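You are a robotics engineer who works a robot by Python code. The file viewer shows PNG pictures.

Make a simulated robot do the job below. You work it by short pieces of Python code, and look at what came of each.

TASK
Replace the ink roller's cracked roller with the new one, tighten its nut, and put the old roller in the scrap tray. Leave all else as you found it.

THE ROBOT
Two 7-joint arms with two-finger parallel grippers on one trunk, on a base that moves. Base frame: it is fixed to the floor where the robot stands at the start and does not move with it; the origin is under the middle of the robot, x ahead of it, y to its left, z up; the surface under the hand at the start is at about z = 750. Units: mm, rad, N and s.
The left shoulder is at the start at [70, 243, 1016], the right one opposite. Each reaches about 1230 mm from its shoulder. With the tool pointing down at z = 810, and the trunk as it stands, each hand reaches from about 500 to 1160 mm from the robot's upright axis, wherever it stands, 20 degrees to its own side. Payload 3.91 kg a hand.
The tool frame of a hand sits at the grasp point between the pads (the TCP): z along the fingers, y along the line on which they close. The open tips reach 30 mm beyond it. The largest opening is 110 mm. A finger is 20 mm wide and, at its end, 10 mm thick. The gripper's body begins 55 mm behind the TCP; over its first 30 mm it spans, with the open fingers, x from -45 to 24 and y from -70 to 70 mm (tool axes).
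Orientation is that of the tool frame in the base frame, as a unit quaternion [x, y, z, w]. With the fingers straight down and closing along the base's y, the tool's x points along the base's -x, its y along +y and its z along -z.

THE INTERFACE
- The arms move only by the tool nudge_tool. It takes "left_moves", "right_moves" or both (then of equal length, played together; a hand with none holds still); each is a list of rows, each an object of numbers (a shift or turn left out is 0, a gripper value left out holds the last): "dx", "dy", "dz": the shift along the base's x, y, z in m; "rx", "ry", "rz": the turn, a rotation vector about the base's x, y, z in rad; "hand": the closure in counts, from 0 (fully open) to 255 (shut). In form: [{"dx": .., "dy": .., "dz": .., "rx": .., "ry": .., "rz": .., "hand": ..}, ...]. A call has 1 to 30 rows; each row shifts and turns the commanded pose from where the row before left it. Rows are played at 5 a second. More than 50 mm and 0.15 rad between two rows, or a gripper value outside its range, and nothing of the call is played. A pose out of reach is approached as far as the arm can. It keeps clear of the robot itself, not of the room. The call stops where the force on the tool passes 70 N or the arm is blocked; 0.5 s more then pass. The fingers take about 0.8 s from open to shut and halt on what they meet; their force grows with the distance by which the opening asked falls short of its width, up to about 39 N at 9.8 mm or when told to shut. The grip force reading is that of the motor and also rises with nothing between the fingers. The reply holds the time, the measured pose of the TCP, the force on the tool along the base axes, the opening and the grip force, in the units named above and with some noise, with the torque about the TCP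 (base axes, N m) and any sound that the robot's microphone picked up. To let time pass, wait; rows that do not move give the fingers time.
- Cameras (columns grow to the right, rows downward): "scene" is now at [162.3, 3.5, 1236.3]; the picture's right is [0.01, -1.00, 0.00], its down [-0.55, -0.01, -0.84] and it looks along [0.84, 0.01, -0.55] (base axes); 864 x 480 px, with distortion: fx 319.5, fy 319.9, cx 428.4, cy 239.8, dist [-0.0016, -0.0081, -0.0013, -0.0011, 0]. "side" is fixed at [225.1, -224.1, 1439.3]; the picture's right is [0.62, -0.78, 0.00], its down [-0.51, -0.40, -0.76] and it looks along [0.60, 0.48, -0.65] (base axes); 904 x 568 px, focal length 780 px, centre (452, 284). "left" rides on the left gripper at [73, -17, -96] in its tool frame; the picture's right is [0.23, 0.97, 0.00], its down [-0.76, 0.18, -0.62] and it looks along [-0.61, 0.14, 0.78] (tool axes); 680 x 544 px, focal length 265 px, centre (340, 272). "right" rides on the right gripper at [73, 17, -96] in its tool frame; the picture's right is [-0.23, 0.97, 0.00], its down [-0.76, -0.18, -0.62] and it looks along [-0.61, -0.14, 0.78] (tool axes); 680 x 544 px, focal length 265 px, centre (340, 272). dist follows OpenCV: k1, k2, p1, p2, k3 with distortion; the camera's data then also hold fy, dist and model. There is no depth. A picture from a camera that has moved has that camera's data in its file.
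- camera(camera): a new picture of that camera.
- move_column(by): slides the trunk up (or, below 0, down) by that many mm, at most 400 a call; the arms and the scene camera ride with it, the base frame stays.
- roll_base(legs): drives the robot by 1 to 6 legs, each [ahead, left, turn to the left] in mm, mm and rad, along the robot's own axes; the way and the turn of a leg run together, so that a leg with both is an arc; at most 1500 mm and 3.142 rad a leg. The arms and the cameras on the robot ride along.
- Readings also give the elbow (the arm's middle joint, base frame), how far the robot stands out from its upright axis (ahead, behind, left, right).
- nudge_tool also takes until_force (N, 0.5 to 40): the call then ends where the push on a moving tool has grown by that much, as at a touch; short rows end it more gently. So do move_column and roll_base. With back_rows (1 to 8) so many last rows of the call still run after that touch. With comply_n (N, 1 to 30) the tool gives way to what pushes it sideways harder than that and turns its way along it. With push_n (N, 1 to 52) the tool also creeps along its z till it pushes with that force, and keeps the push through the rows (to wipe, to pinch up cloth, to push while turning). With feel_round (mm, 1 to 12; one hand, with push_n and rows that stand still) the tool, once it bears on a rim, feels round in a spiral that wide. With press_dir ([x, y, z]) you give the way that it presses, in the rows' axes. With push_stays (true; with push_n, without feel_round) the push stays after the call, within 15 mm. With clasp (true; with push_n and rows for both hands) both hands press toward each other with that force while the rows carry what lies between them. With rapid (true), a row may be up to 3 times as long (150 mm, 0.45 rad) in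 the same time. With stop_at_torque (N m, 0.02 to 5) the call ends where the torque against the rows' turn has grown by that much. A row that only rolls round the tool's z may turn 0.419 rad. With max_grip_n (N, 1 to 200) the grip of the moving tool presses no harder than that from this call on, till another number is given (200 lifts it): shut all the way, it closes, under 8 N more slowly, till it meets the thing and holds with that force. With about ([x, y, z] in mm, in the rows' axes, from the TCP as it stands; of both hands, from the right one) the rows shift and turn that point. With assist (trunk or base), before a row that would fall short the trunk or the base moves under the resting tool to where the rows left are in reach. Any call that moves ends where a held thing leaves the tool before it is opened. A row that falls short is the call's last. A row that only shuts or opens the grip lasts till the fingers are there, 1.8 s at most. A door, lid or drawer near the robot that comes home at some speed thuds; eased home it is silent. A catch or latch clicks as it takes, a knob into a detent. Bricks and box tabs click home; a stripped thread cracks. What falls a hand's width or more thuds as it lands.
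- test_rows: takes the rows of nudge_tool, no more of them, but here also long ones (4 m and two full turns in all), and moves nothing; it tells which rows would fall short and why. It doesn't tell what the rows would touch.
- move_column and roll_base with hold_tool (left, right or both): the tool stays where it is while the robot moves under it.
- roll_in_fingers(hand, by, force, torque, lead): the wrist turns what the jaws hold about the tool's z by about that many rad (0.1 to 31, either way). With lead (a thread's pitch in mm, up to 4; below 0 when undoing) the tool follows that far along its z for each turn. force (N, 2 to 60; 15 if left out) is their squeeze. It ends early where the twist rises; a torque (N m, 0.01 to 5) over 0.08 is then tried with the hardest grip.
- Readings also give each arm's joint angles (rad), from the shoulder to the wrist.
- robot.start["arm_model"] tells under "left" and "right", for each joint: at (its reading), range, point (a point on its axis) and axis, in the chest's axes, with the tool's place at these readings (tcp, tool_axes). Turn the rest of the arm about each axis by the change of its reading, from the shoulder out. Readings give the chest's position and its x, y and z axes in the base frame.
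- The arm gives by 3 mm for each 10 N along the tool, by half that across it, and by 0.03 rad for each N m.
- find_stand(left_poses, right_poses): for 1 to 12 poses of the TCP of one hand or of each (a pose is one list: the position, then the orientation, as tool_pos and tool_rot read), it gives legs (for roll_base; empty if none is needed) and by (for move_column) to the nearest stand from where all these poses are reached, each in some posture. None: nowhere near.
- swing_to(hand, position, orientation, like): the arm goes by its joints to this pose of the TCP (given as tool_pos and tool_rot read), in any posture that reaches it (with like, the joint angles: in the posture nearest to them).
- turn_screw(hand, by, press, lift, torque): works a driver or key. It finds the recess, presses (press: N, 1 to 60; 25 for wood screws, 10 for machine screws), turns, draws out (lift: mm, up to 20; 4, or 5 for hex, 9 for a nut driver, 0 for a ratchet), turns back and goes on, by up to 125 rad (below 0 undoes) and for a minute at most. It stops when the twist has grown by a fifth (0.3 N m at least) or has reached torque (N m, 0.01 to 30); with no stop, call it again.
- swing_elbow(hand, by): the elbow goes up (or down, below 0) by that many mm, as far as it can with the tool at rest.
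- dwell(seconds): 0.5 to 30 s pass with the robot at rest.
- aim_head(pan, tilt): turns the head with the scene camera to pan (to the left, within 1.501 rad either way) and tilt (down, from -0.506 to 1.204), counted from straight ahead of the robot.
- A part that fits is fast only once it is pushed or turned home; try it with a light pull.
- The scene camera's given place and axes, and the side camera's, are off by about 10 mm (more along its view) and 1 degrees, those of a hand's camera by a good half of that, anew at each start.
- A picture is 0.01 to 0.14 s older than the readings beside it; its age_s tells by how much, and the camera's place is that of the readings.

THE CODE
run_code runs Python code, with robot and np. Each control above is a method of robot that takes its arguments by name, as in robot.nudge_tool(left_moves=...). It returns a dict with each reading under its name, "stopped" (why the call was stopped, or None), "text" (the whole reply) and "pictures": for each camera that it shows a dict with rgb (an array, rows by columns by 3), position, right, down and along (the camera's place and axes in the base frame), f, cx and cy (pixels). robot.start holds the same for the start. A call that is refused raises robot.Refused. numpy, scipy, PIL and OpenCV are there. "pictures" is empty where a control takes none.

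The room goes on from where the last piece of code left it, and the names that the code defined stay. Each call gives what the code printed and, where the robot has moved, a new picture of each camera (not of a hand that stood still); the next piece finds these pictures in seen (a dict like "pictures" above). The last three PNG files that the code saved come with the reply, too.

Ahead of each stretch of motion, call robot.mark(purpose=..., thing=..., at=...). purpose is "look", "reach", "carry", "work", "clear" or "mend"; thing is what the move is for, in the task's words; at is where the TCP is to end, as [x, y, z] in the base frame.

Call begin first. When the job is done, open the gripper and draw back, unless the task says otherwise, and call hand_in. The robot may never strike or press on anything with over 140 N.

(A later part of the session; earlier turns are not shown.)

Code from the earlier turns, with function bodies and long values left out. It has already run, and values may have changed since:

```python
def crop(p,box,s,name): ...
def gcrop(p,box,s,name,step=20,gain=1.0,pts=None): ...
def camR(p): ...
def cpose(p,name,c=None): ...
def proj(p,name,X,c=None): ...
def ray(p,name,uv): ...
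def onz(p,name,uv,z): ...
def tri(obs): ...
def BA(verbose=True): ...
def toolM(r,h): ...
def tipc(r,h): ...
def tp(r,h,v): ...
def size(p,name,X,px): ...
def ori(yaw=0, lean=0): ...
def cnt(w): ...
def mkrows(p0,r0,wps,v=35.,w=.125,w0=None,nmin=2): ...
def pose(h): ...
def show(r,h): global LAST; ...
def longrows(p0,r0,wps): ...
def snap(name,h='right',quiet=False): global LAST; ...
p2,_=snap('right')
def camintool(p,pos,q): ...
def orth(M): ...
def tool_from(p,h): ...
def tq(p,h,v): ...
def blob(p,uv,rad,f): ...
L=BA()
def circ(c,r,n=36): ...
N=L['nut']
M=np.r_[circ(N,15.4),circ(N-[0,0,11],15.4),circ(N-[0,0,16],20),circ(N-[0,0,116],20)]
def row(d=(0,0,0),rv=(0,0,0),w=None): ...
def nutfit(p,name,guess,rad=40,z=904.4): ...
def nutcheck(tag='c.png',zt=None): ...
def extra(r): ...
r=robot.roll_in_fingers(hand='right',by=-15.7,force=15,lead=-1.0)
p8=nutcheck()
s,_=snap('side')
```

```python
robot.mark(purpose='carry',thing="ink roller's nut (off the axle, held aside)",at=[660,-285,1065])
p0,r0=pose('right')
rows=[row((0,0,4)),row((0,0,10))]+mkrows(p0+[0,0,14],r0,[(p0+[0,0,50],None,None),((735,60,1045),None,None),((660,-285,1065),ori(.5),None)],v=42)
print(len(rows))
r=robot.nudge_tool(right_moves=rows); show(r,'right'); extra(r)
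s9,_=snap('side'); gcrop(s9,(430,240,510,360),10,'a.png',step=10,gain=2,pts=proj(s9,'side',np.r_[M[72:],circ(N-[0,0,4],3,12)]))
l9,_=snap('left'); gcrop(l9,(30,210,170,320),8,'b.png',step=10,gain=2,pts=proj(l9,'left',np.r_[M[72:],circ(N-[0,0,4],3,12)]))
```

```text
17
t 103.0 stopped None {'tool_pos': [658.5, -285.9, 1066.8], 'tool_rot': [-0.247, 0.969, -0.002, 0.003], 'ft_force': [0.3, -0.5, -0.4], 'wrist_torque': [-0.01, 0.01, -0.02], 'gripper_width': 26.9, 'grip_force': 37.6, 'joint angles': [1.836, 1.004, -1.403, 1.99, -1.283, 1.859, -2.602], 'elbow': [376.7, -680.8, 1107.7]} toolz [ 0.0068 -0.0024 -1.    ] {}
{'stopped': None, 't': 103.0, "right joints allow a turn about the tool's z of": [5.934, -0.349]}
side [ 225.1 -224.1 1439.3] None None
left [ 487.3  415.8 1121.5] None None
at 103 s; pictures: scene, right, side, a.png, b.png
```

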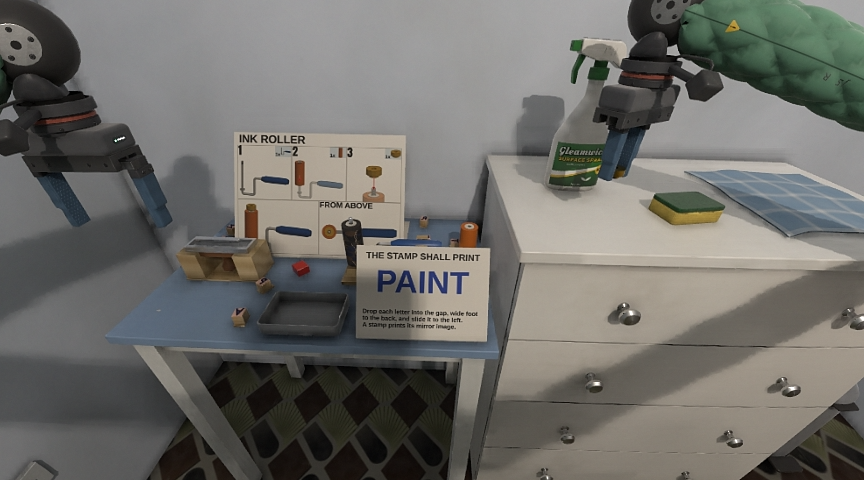

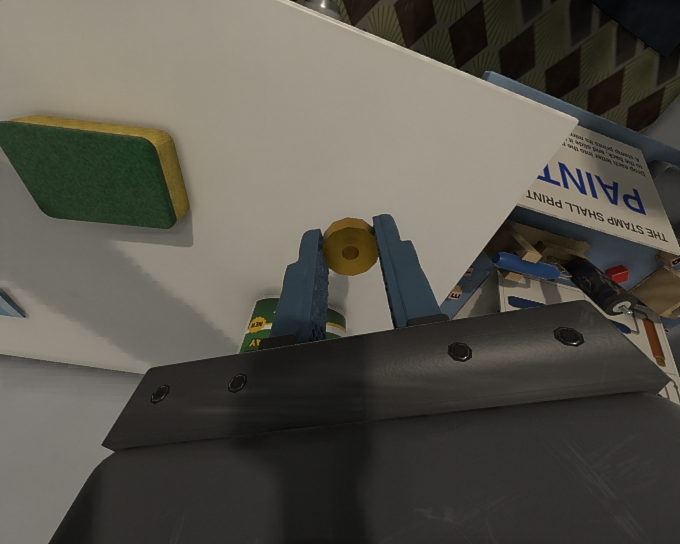

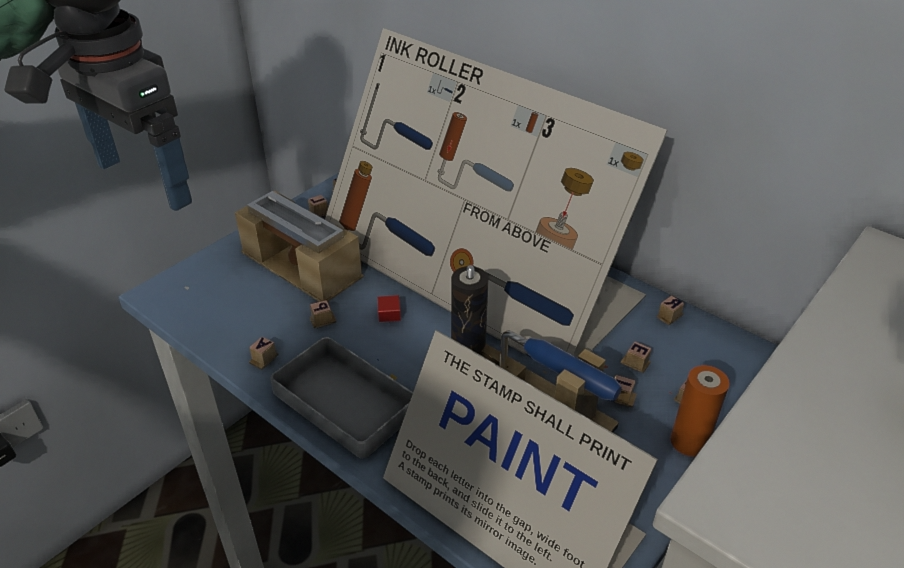

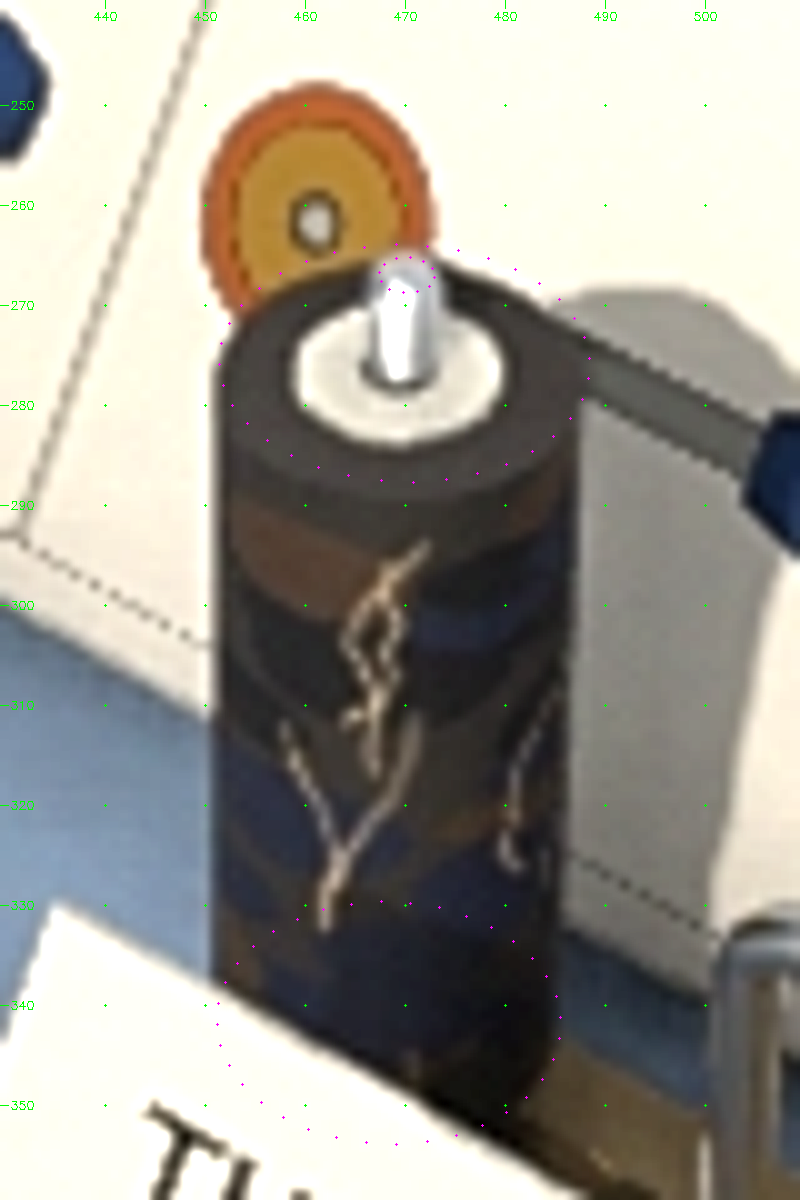

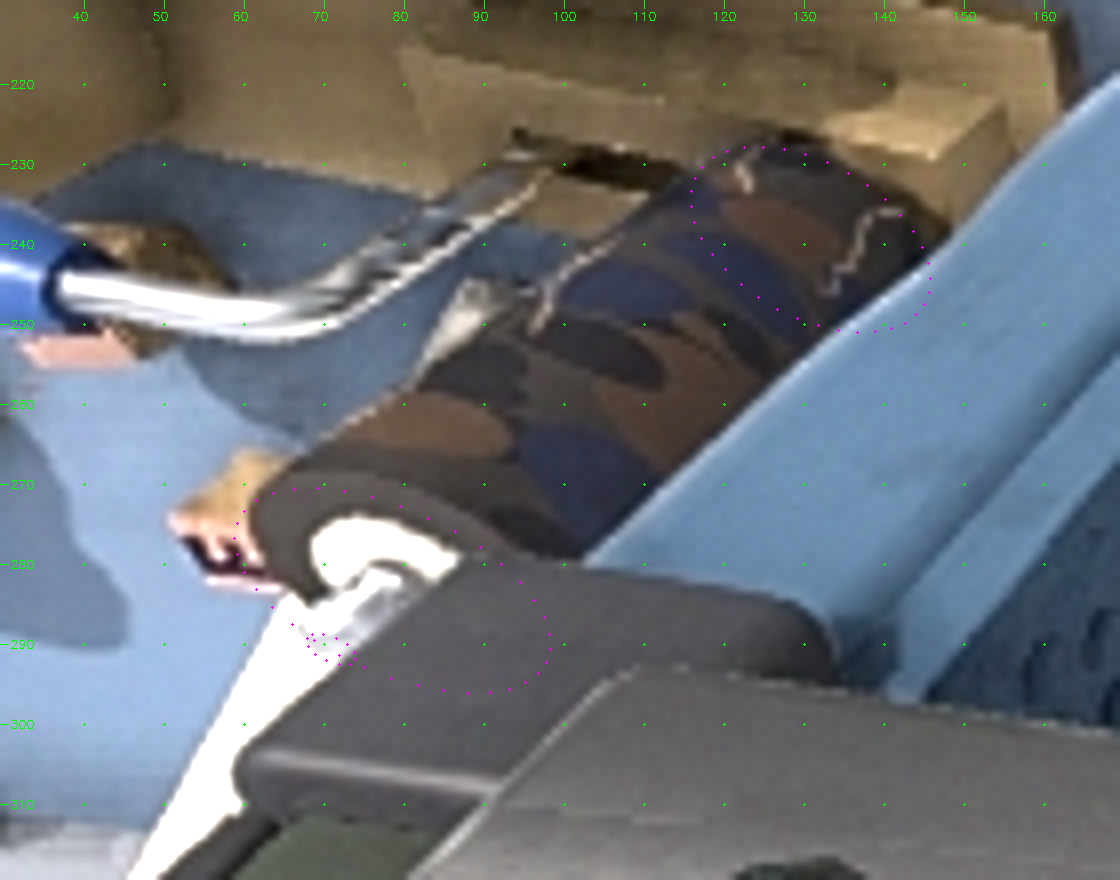

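```python
RG=ori(-np.pi/2,np.pi/4); bk=-RG.as_matrix()[:,2]
C=np.array([752.5,166.5,863]); G=C+19*bk
robot.mark(purpose='reach',thing="cracked roller",at=G.round().tolist())
rows=mkrows(*pose('left'),[((715,285,975),ori(-1.25,.6),75),(G+55*bk,RG,60)],w0=110,v=40,w=.135)
print(len(rows)); print(robot.test_rows(left_moves=rows)['text'])
r=robot.nudge_tool(left_moves=rows); show(r,'left'); extra(r)
l1,_=snap('left'); AX=np.array([752.7,166.3,900.])
M2=np.r_[circ(AX,3,12),circ(AX-[0,0,12.5],20),circ(AX-[0,0,112.5],20)]
gcrop(l1,(230,60,460,330),5,'a.png',step=10,gain=1.6,pts=proj(l1,'left',np.r_[M2,tq(l1,'left',[(x,y*(r['left_gripper_width']/2+1),30) for x in(-9.3,9.3) for y in(-1,1)])]))
```

```text
15
every row is in reach
t 107.3 stopped None {'tool_pos': [751.4, 218.0, 917.0], 'tool_rot': [0.652, 0.653, -0.273, 0.271], 'ft_force': [-0.4, 0.2, 0.2], 'wrist_torque': [0.01, -0.01, 0.01], 'gripper_width': 59.0, 'grip_force': 0.1, 'joint angles': [1.038, 0.897, -0.771, 1.857, 1.876, -1.405, -0.717], 'elbow': [390.2, 650.4, 858.0]} toolz [-0.0021 -0.7103 -0.7039] {}
{'stopped': None, 't': 107.3, "left joints allow a turn about the tool's z of": [2.269, -3.84]}
left [734.9 337.8 931.2] None None
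at 107 s; pictures: scene, left, side, a.png
```

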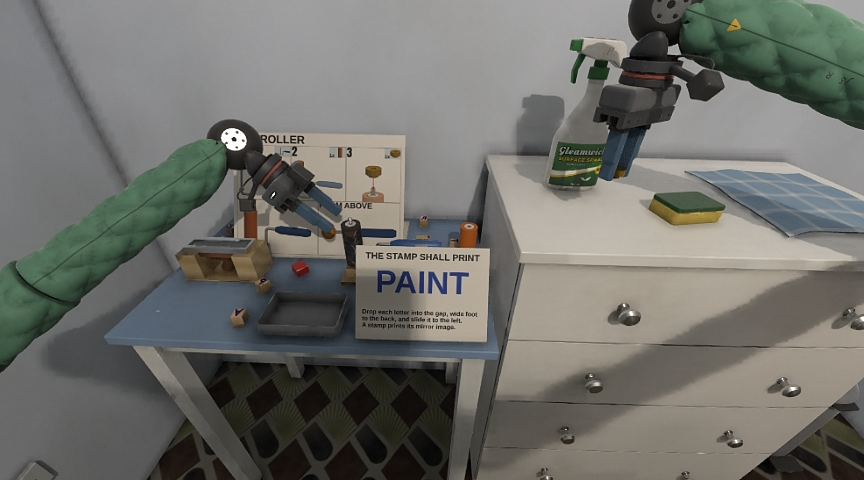

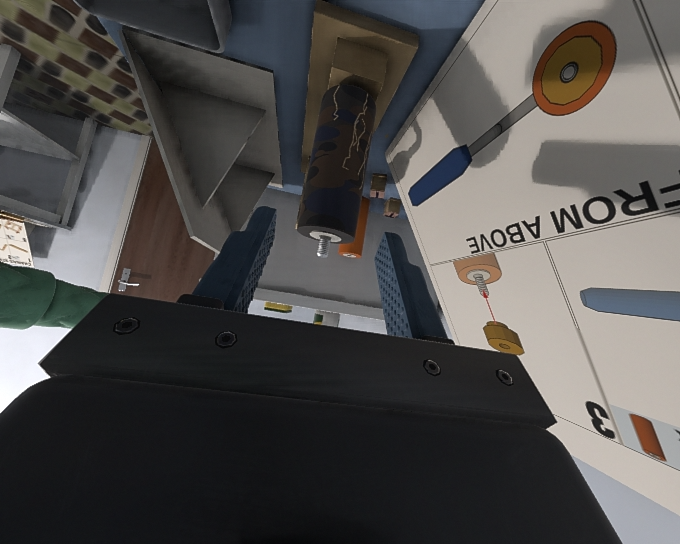

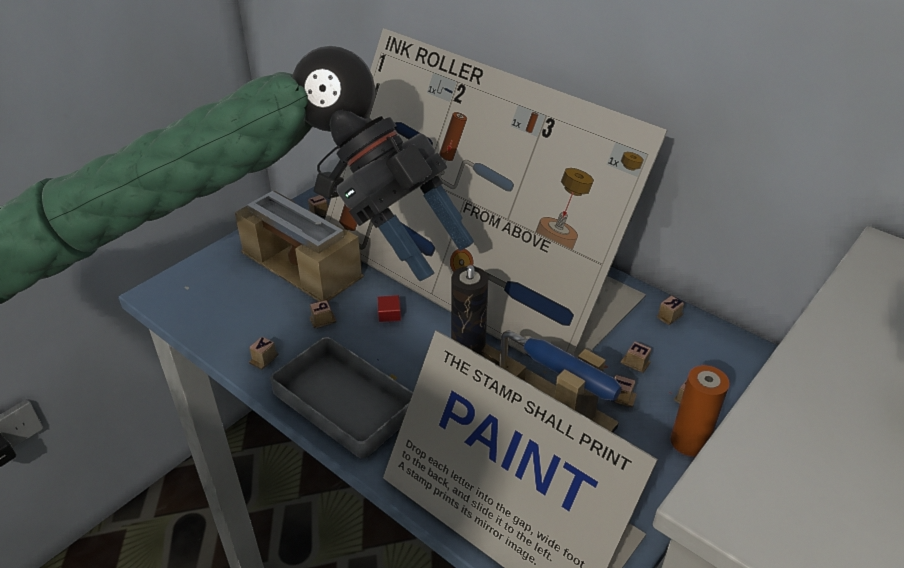

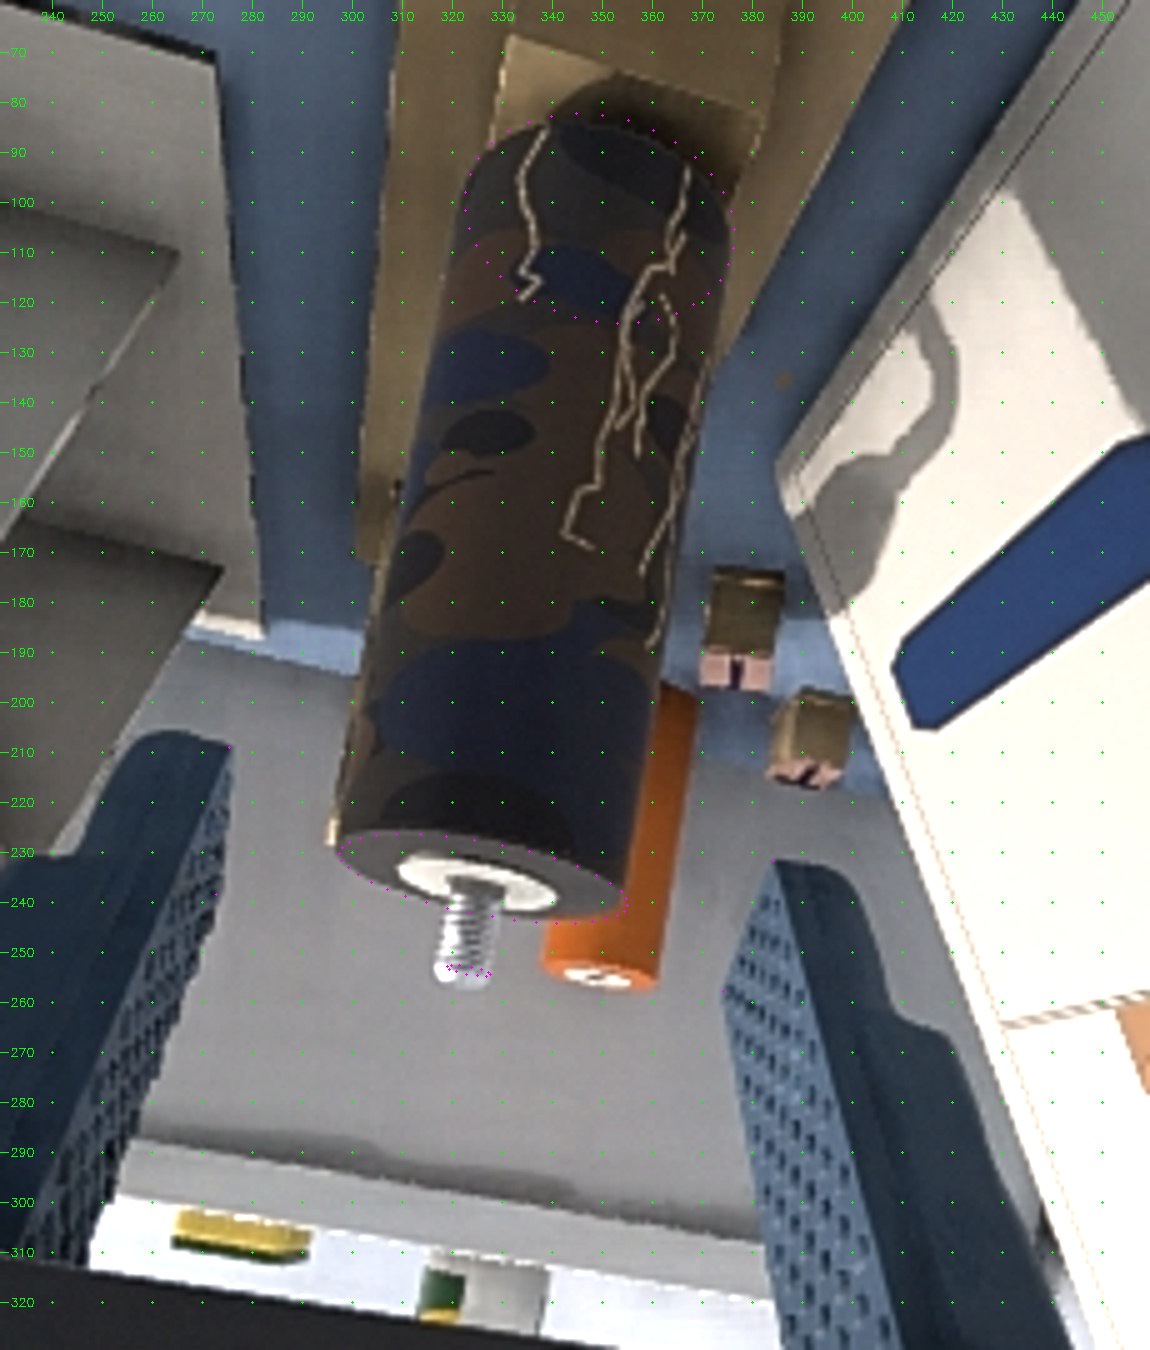

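```python
t,R=tool_from(l1,'left'); print(t,R[:,2])
d=np.array([752.3,179.9,876.4])-t; print(d)
rows=mkrows(t,RG,[(t+d,None,None)],v=25)
r=robot.nudge_tool(left_moves=rows); show(r,'left')
l2,_=snap('left'); t,R=tool_from(l2,'left'); print(t,R[:,2])
gcrop(l2,(230,60,460,330),5,'a.png',step=10,gain=1.6,pts=proj(l2,'left',np.r_[M2,tq(l2,'left',[(x,y*(r['left_gripper_width']/2+1),30) for x in(-9.3,9.3) for y in(-1,1)]),[tq(l2,'left',(0,0,19))+[0,0,k] for k in range(-75,45,5)]]))
```

```text
[751.53267576 218.44046703 915.61038852] [-0.00313368 -0.71027723 -0.70391507]
[  0.76732424 -38.54046703 -39.21038852]
t 108.7 stopped None {'tool_pos': [752.7, 180.0, 878.5], 'tool_rot': [0.652, 0.653, -0.273, 0.271], 'ft_force': [0.3, -0.5, 1.6], 'wrist_torque': [0.01, 0.01, -0.01], 'gripper_width': 59.0, 'grip_force': 0.1, 'joint angles': [1.014, 0.857, -0.82, 1.871, 1.817, -1.347, -0.702], 'elbow': [399.9, 633.8, 840.7]} toolz [-0.0021 -0.7103 -0.7039] {}
left [734.9 299.8 892.6] None None
[751.56103611 180.46746012 876.83501343] [-0.00257698 -0.7091801  -0.70502266]
at 109 s; pictures: scene, left, side, a.png
```

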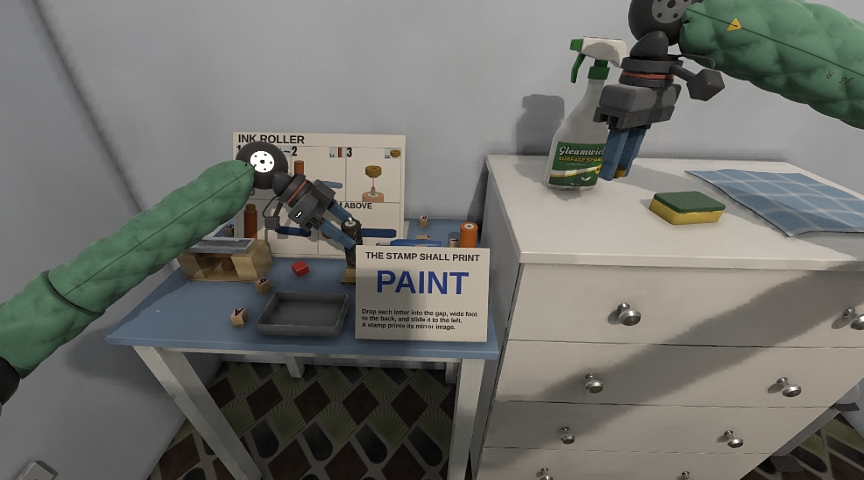

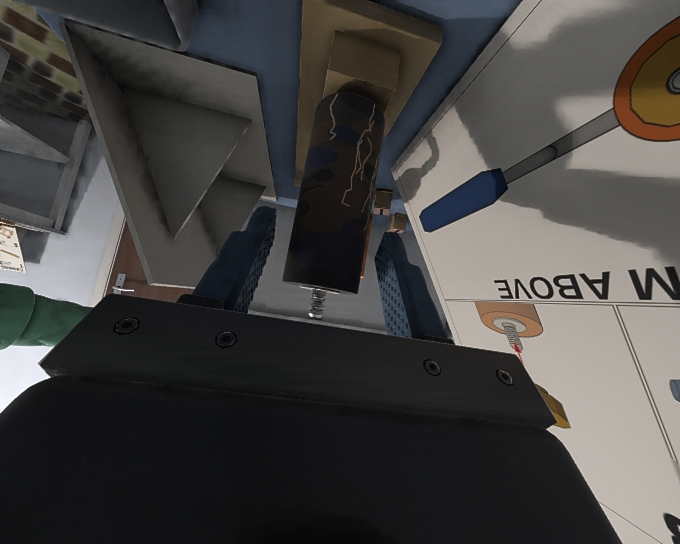

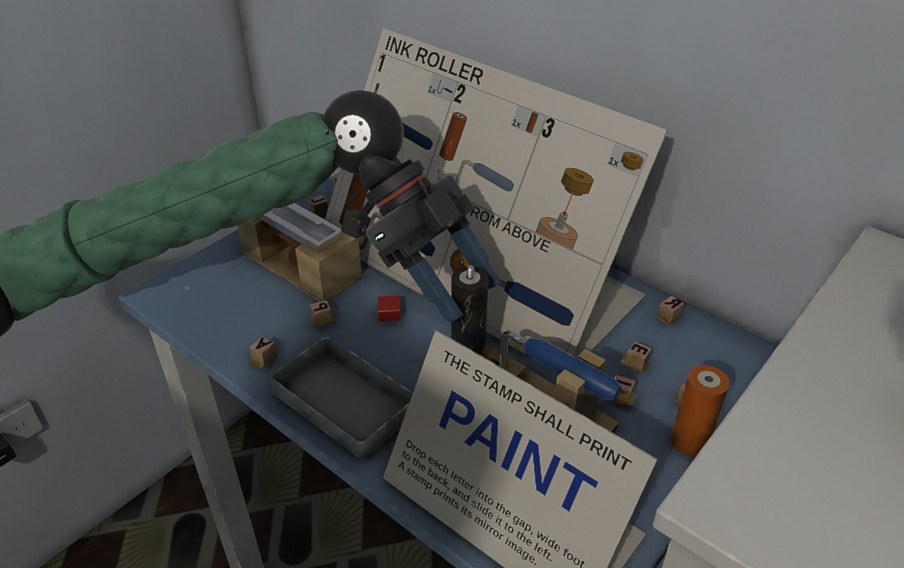

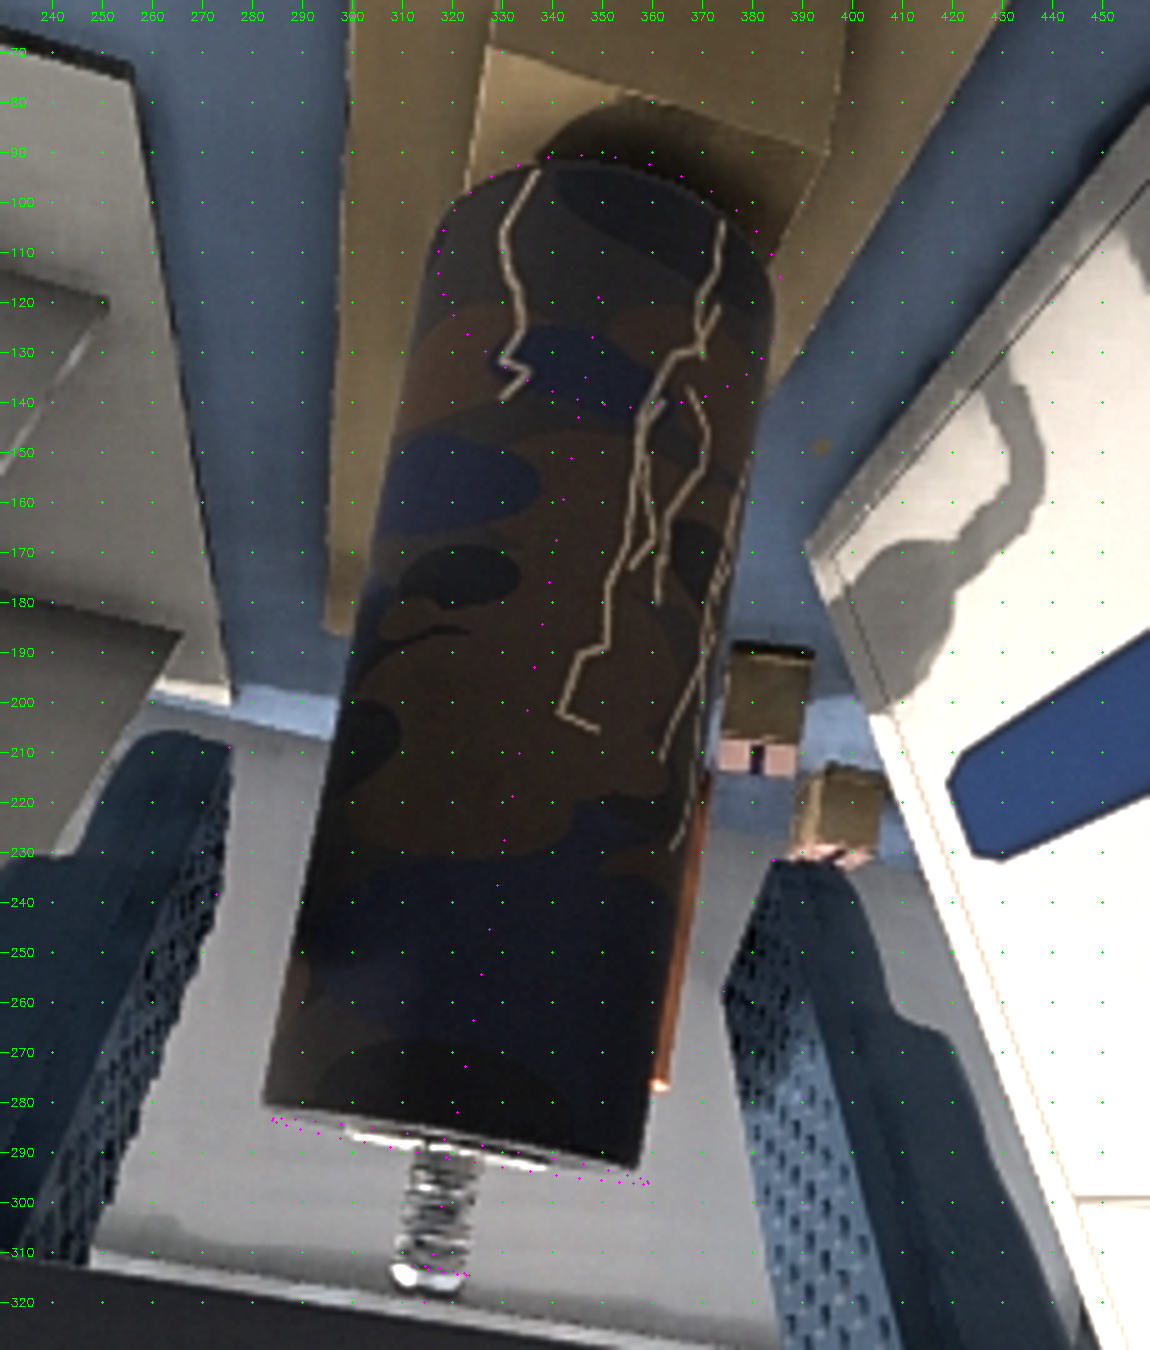

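```python
r=robot.nudge_tool(left_moves=[row(w=0)],max_grip_n=28); show(r,'left')
assert 35<r['left_gripper_width']<42
robot.mark(purpose='work',thing="cracked roller (draw off the axle)",at=[752,180,1006])
r=robot.nudge_tool(left_moves=[row((0,0,z)) for z in(5,10,14,14,10)]); show(r,'left')
s,_=snap('side'); l3,_=snap('left')
gcrop(s,(420,200,640,420),5,'a.png',step=20,gain=2)
gcrop(l3,(230,20,460,330),4,'b.png',step=10,gain=1.8)
print(np.abs(s['rgb'][335:400,500:620].astype(float)-s9['rgb'][335:400,500:620]).mean())
```

```text
t 110.4 stopped None {'tool_pos': [752.4, 179.6, 878.6], 'tool_rot': [0.653, 0.651, -0.274, 0.273], 'ft_force': [0.6, -2.7, 1.6], 'mean force': [0.19, -0.67, 0.89], 'wrist_torque': [-0.09, -0.02, 0.01], 'gripper_width': 39.6, 'grip_force': 23.2, 'joint angles': [1.012, 0.857, -0.817, 1.874, 1.813, -1.342, -0.705], 'elbow': [397.3, 632.5, 839.5]} toolz [-0.0024 -0.7134 -0.7007] {}
t 111.9 stopped None {'tool_pos': [751.2, 178.1, 932.1], 'tool_rot': [0.653, 0.653, -0.271, 0.272], 'ft_force': [0.5, 0.2, -0.8], 'wrist_torque': [-0.01, -0.01, 0.0], 'gripper_width': 39.6, 'grip_force': 23.8, 'joint angles': [1.077, 0.841, -0.794, 1.869, 1.843, -1.398, -0.653], 'elbow': [414.1, 629.4, 858.9]} toolz [ 0.0013 -0.709  -0.7052] {}
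side [ 225.1 -224.1 1439.3] None None
left [735.9 296.8 944.9] None None
1.5926495726495726
at 112 s; pictures: scene, left, side, a.png, b.png
```

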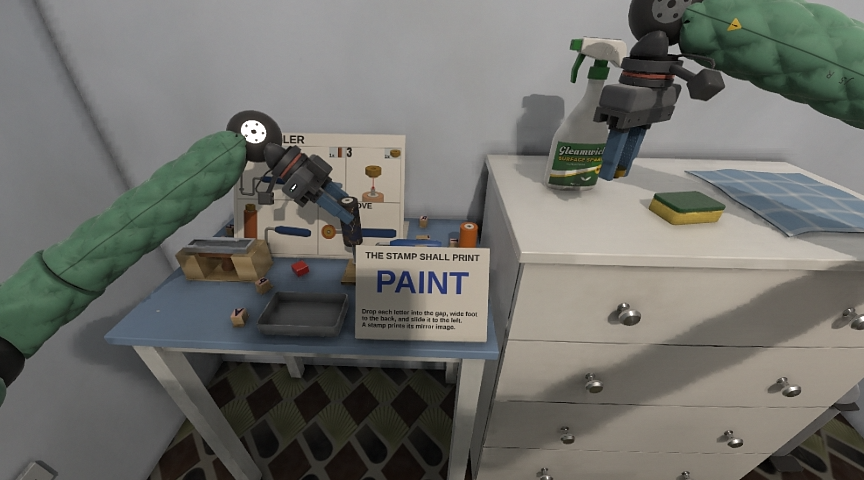

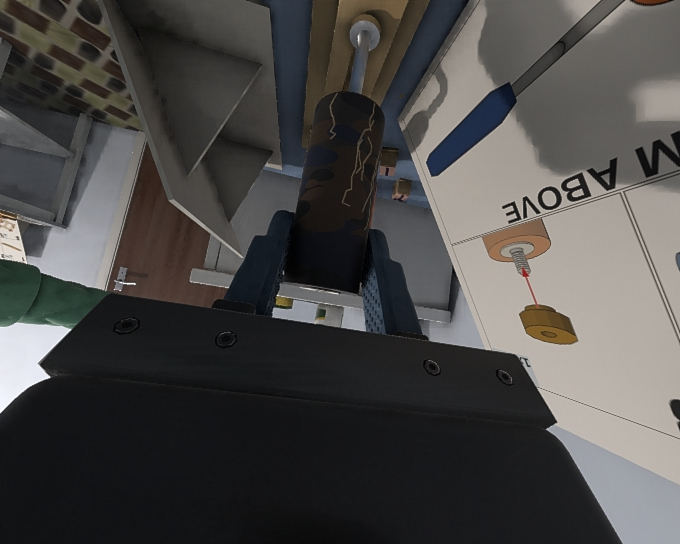

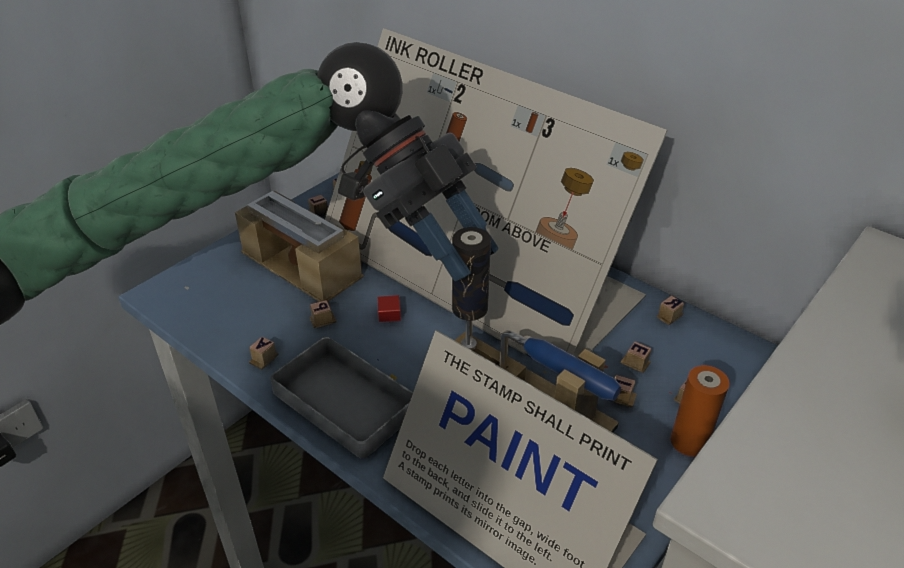

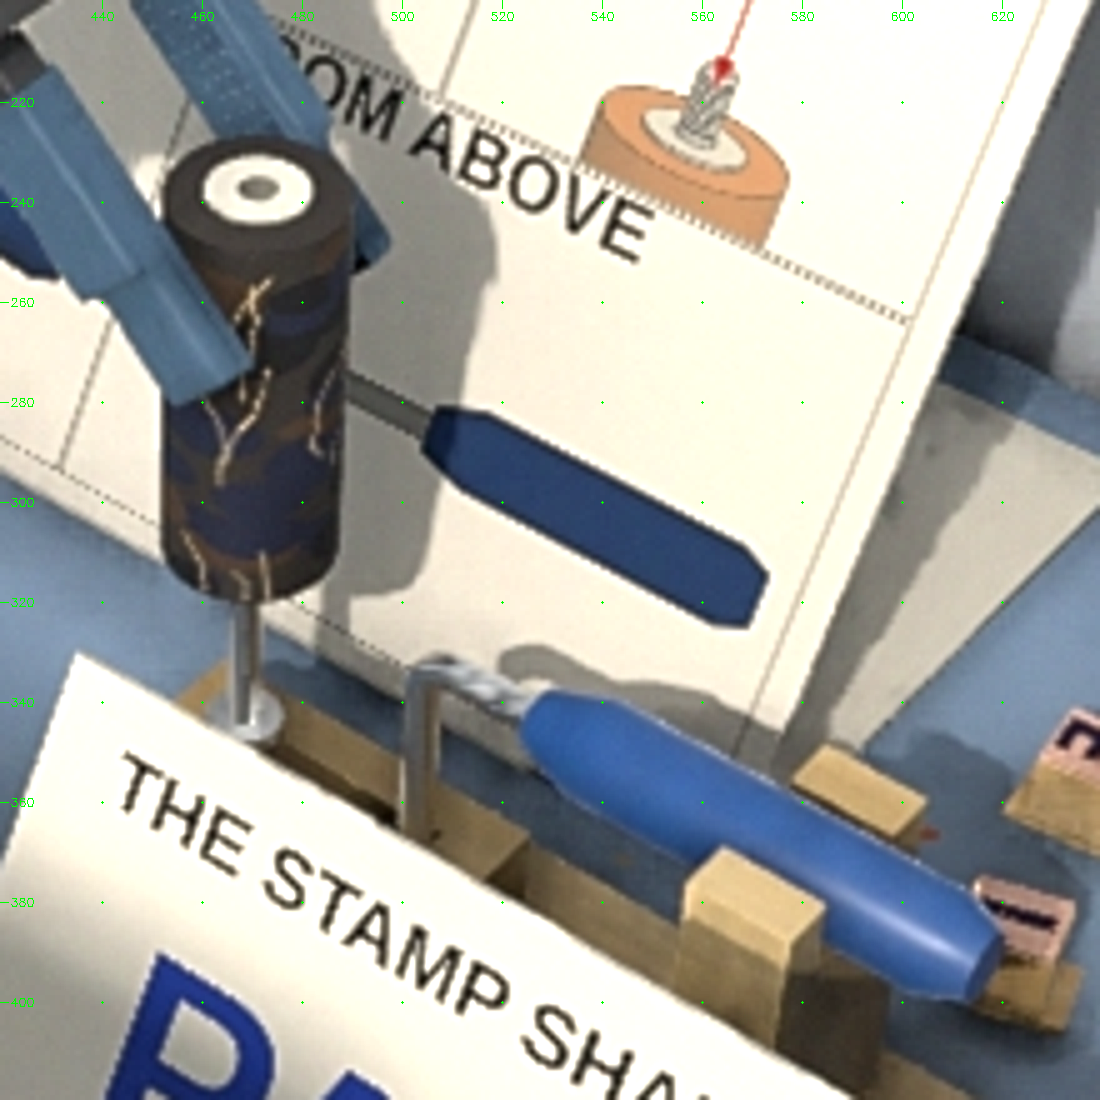

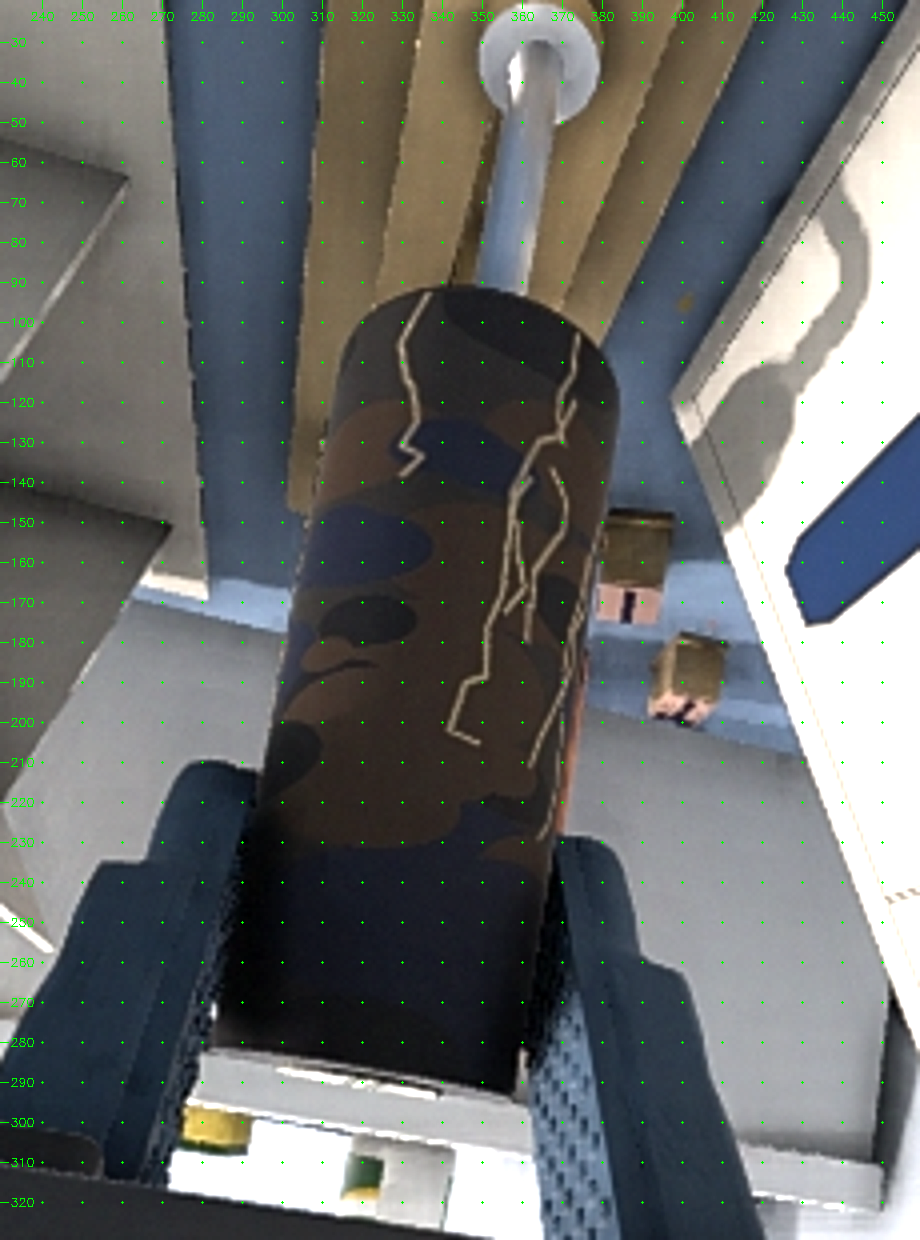

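```python
r=robot.nudge_tool(left_moves=[row((0,0,z)) for z in(10,17,19,18,12)]); show(r,'left')
l4,_=snap('left'); s10,_=snap('side')
assert np.abs(s10['rgb'][335:400,500:620].astype(float)-s9['rgb'][335:400,500:620]).mean()<4
RL=ori(np.pi/2,np.pi/4)
robot.mark(purpose='carry',thing="cracked roller to the scrap tray",at=[620,279,785])
rows=mkrows(*pose('left'),[((705,255,1005),ori(-.55,np.pi/4),None),((632,280,915),ori(.95,np.pi/4),None),((621,279.4,832),RL,None)],v=35,w=.14)
print(len(rows)); tx=robot.test_rows(left_moves=rows)['text']; print(tx); assert tx.startswith('every')
r=robot.nudge_tool(left_moves=rows); show(r,'left'); extra(r)
l5,_=snap('left'); s,_=snap('side')
TR=np.array([[577,315.5,775],[573.5,168,775],[665.5,313.2,775],[661.6,166,775]])
t,R=tool_from(l5,'left'); print(t,R[:,2])
foot=np.array([[t[0]+x,t[1]-13.4+y,771] for x in(-20,20) for y in range(-75,26,10)]+[[t[0]+x,t[1]-13.4+y,775] for x in(-39,39) for y in range(-15,16,5)])
gcrop(l5,(170,60,520,340),4,'a.png',step=20,gain=1.6,pts=proj(l5,'left',np.r_[TR,foot]))
gcrop(s,(230,230,560,500),4,'b.png',gain=1.6,pts=proj(s,'side',np.r_[TR,foot]))
gcrop(l4,(270,0,460,200),5,'c.png',step=10,gain=1.6,pts=proj(l4,'left',circ(AX,3,12)))
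```

```text
t 113.3 stopped None {'tool_pos': [751.5, 178.8, 1007.5], 'tool_rot': [0.653, 0.653, -0.271, 0.272], 'ft_force': [0.6, 0.9, -1.7], 'wrist_torque': [0.02, 0.01, 0.03], 'gripper_width': 39.6, 'grip_force': 22.9, 'joint angles': [1.183, 0.822, -0.777, 1.845, 1.895, -1.464, -0.588], 'elbow': [436.9, 621.3, 895.4]} toolz [ 0.0013 -0.709  -0.7052] {}
left [ 735.8  298.1 1021.3] None None
side [ 225.1 -224.1 1439.3] None None
25
every row is in reach
t 119.2 stopped None {'tool_pos': [622.0, 279.5, 832.0], 'tool_rot': [-0.652, 0.654, -0.27, -0.272], 'ft_force': [0.9, -0.6, -1.5], 'wrist_torque': [0.07, -0.01, 0.0], 'gripper_width': 39.6, 'grip_force': 23.1, 'joint angles': [1.087, 1.276, -1.11, 2.124, 2.032, -1.086, 2.25], 'elbow': [242.5, 750.7, 941.0]} toolz [-0.0037 -0.7081 -0.7061] {}
{'stopped': None, 't': 119.2, "left joints allow a turn about the tool's z of": [5.411, -0.698]}
left [640.4 295.4 950. ] None None
side [ 225.1 -224.1 1439.3] None None
[623.59287292 279.29035455 830.73399561] [-0.00231328 -0.70772142 -0.70648782]
at 119 s; pictures: scene, left, side, a.png, b.png, c.png
```

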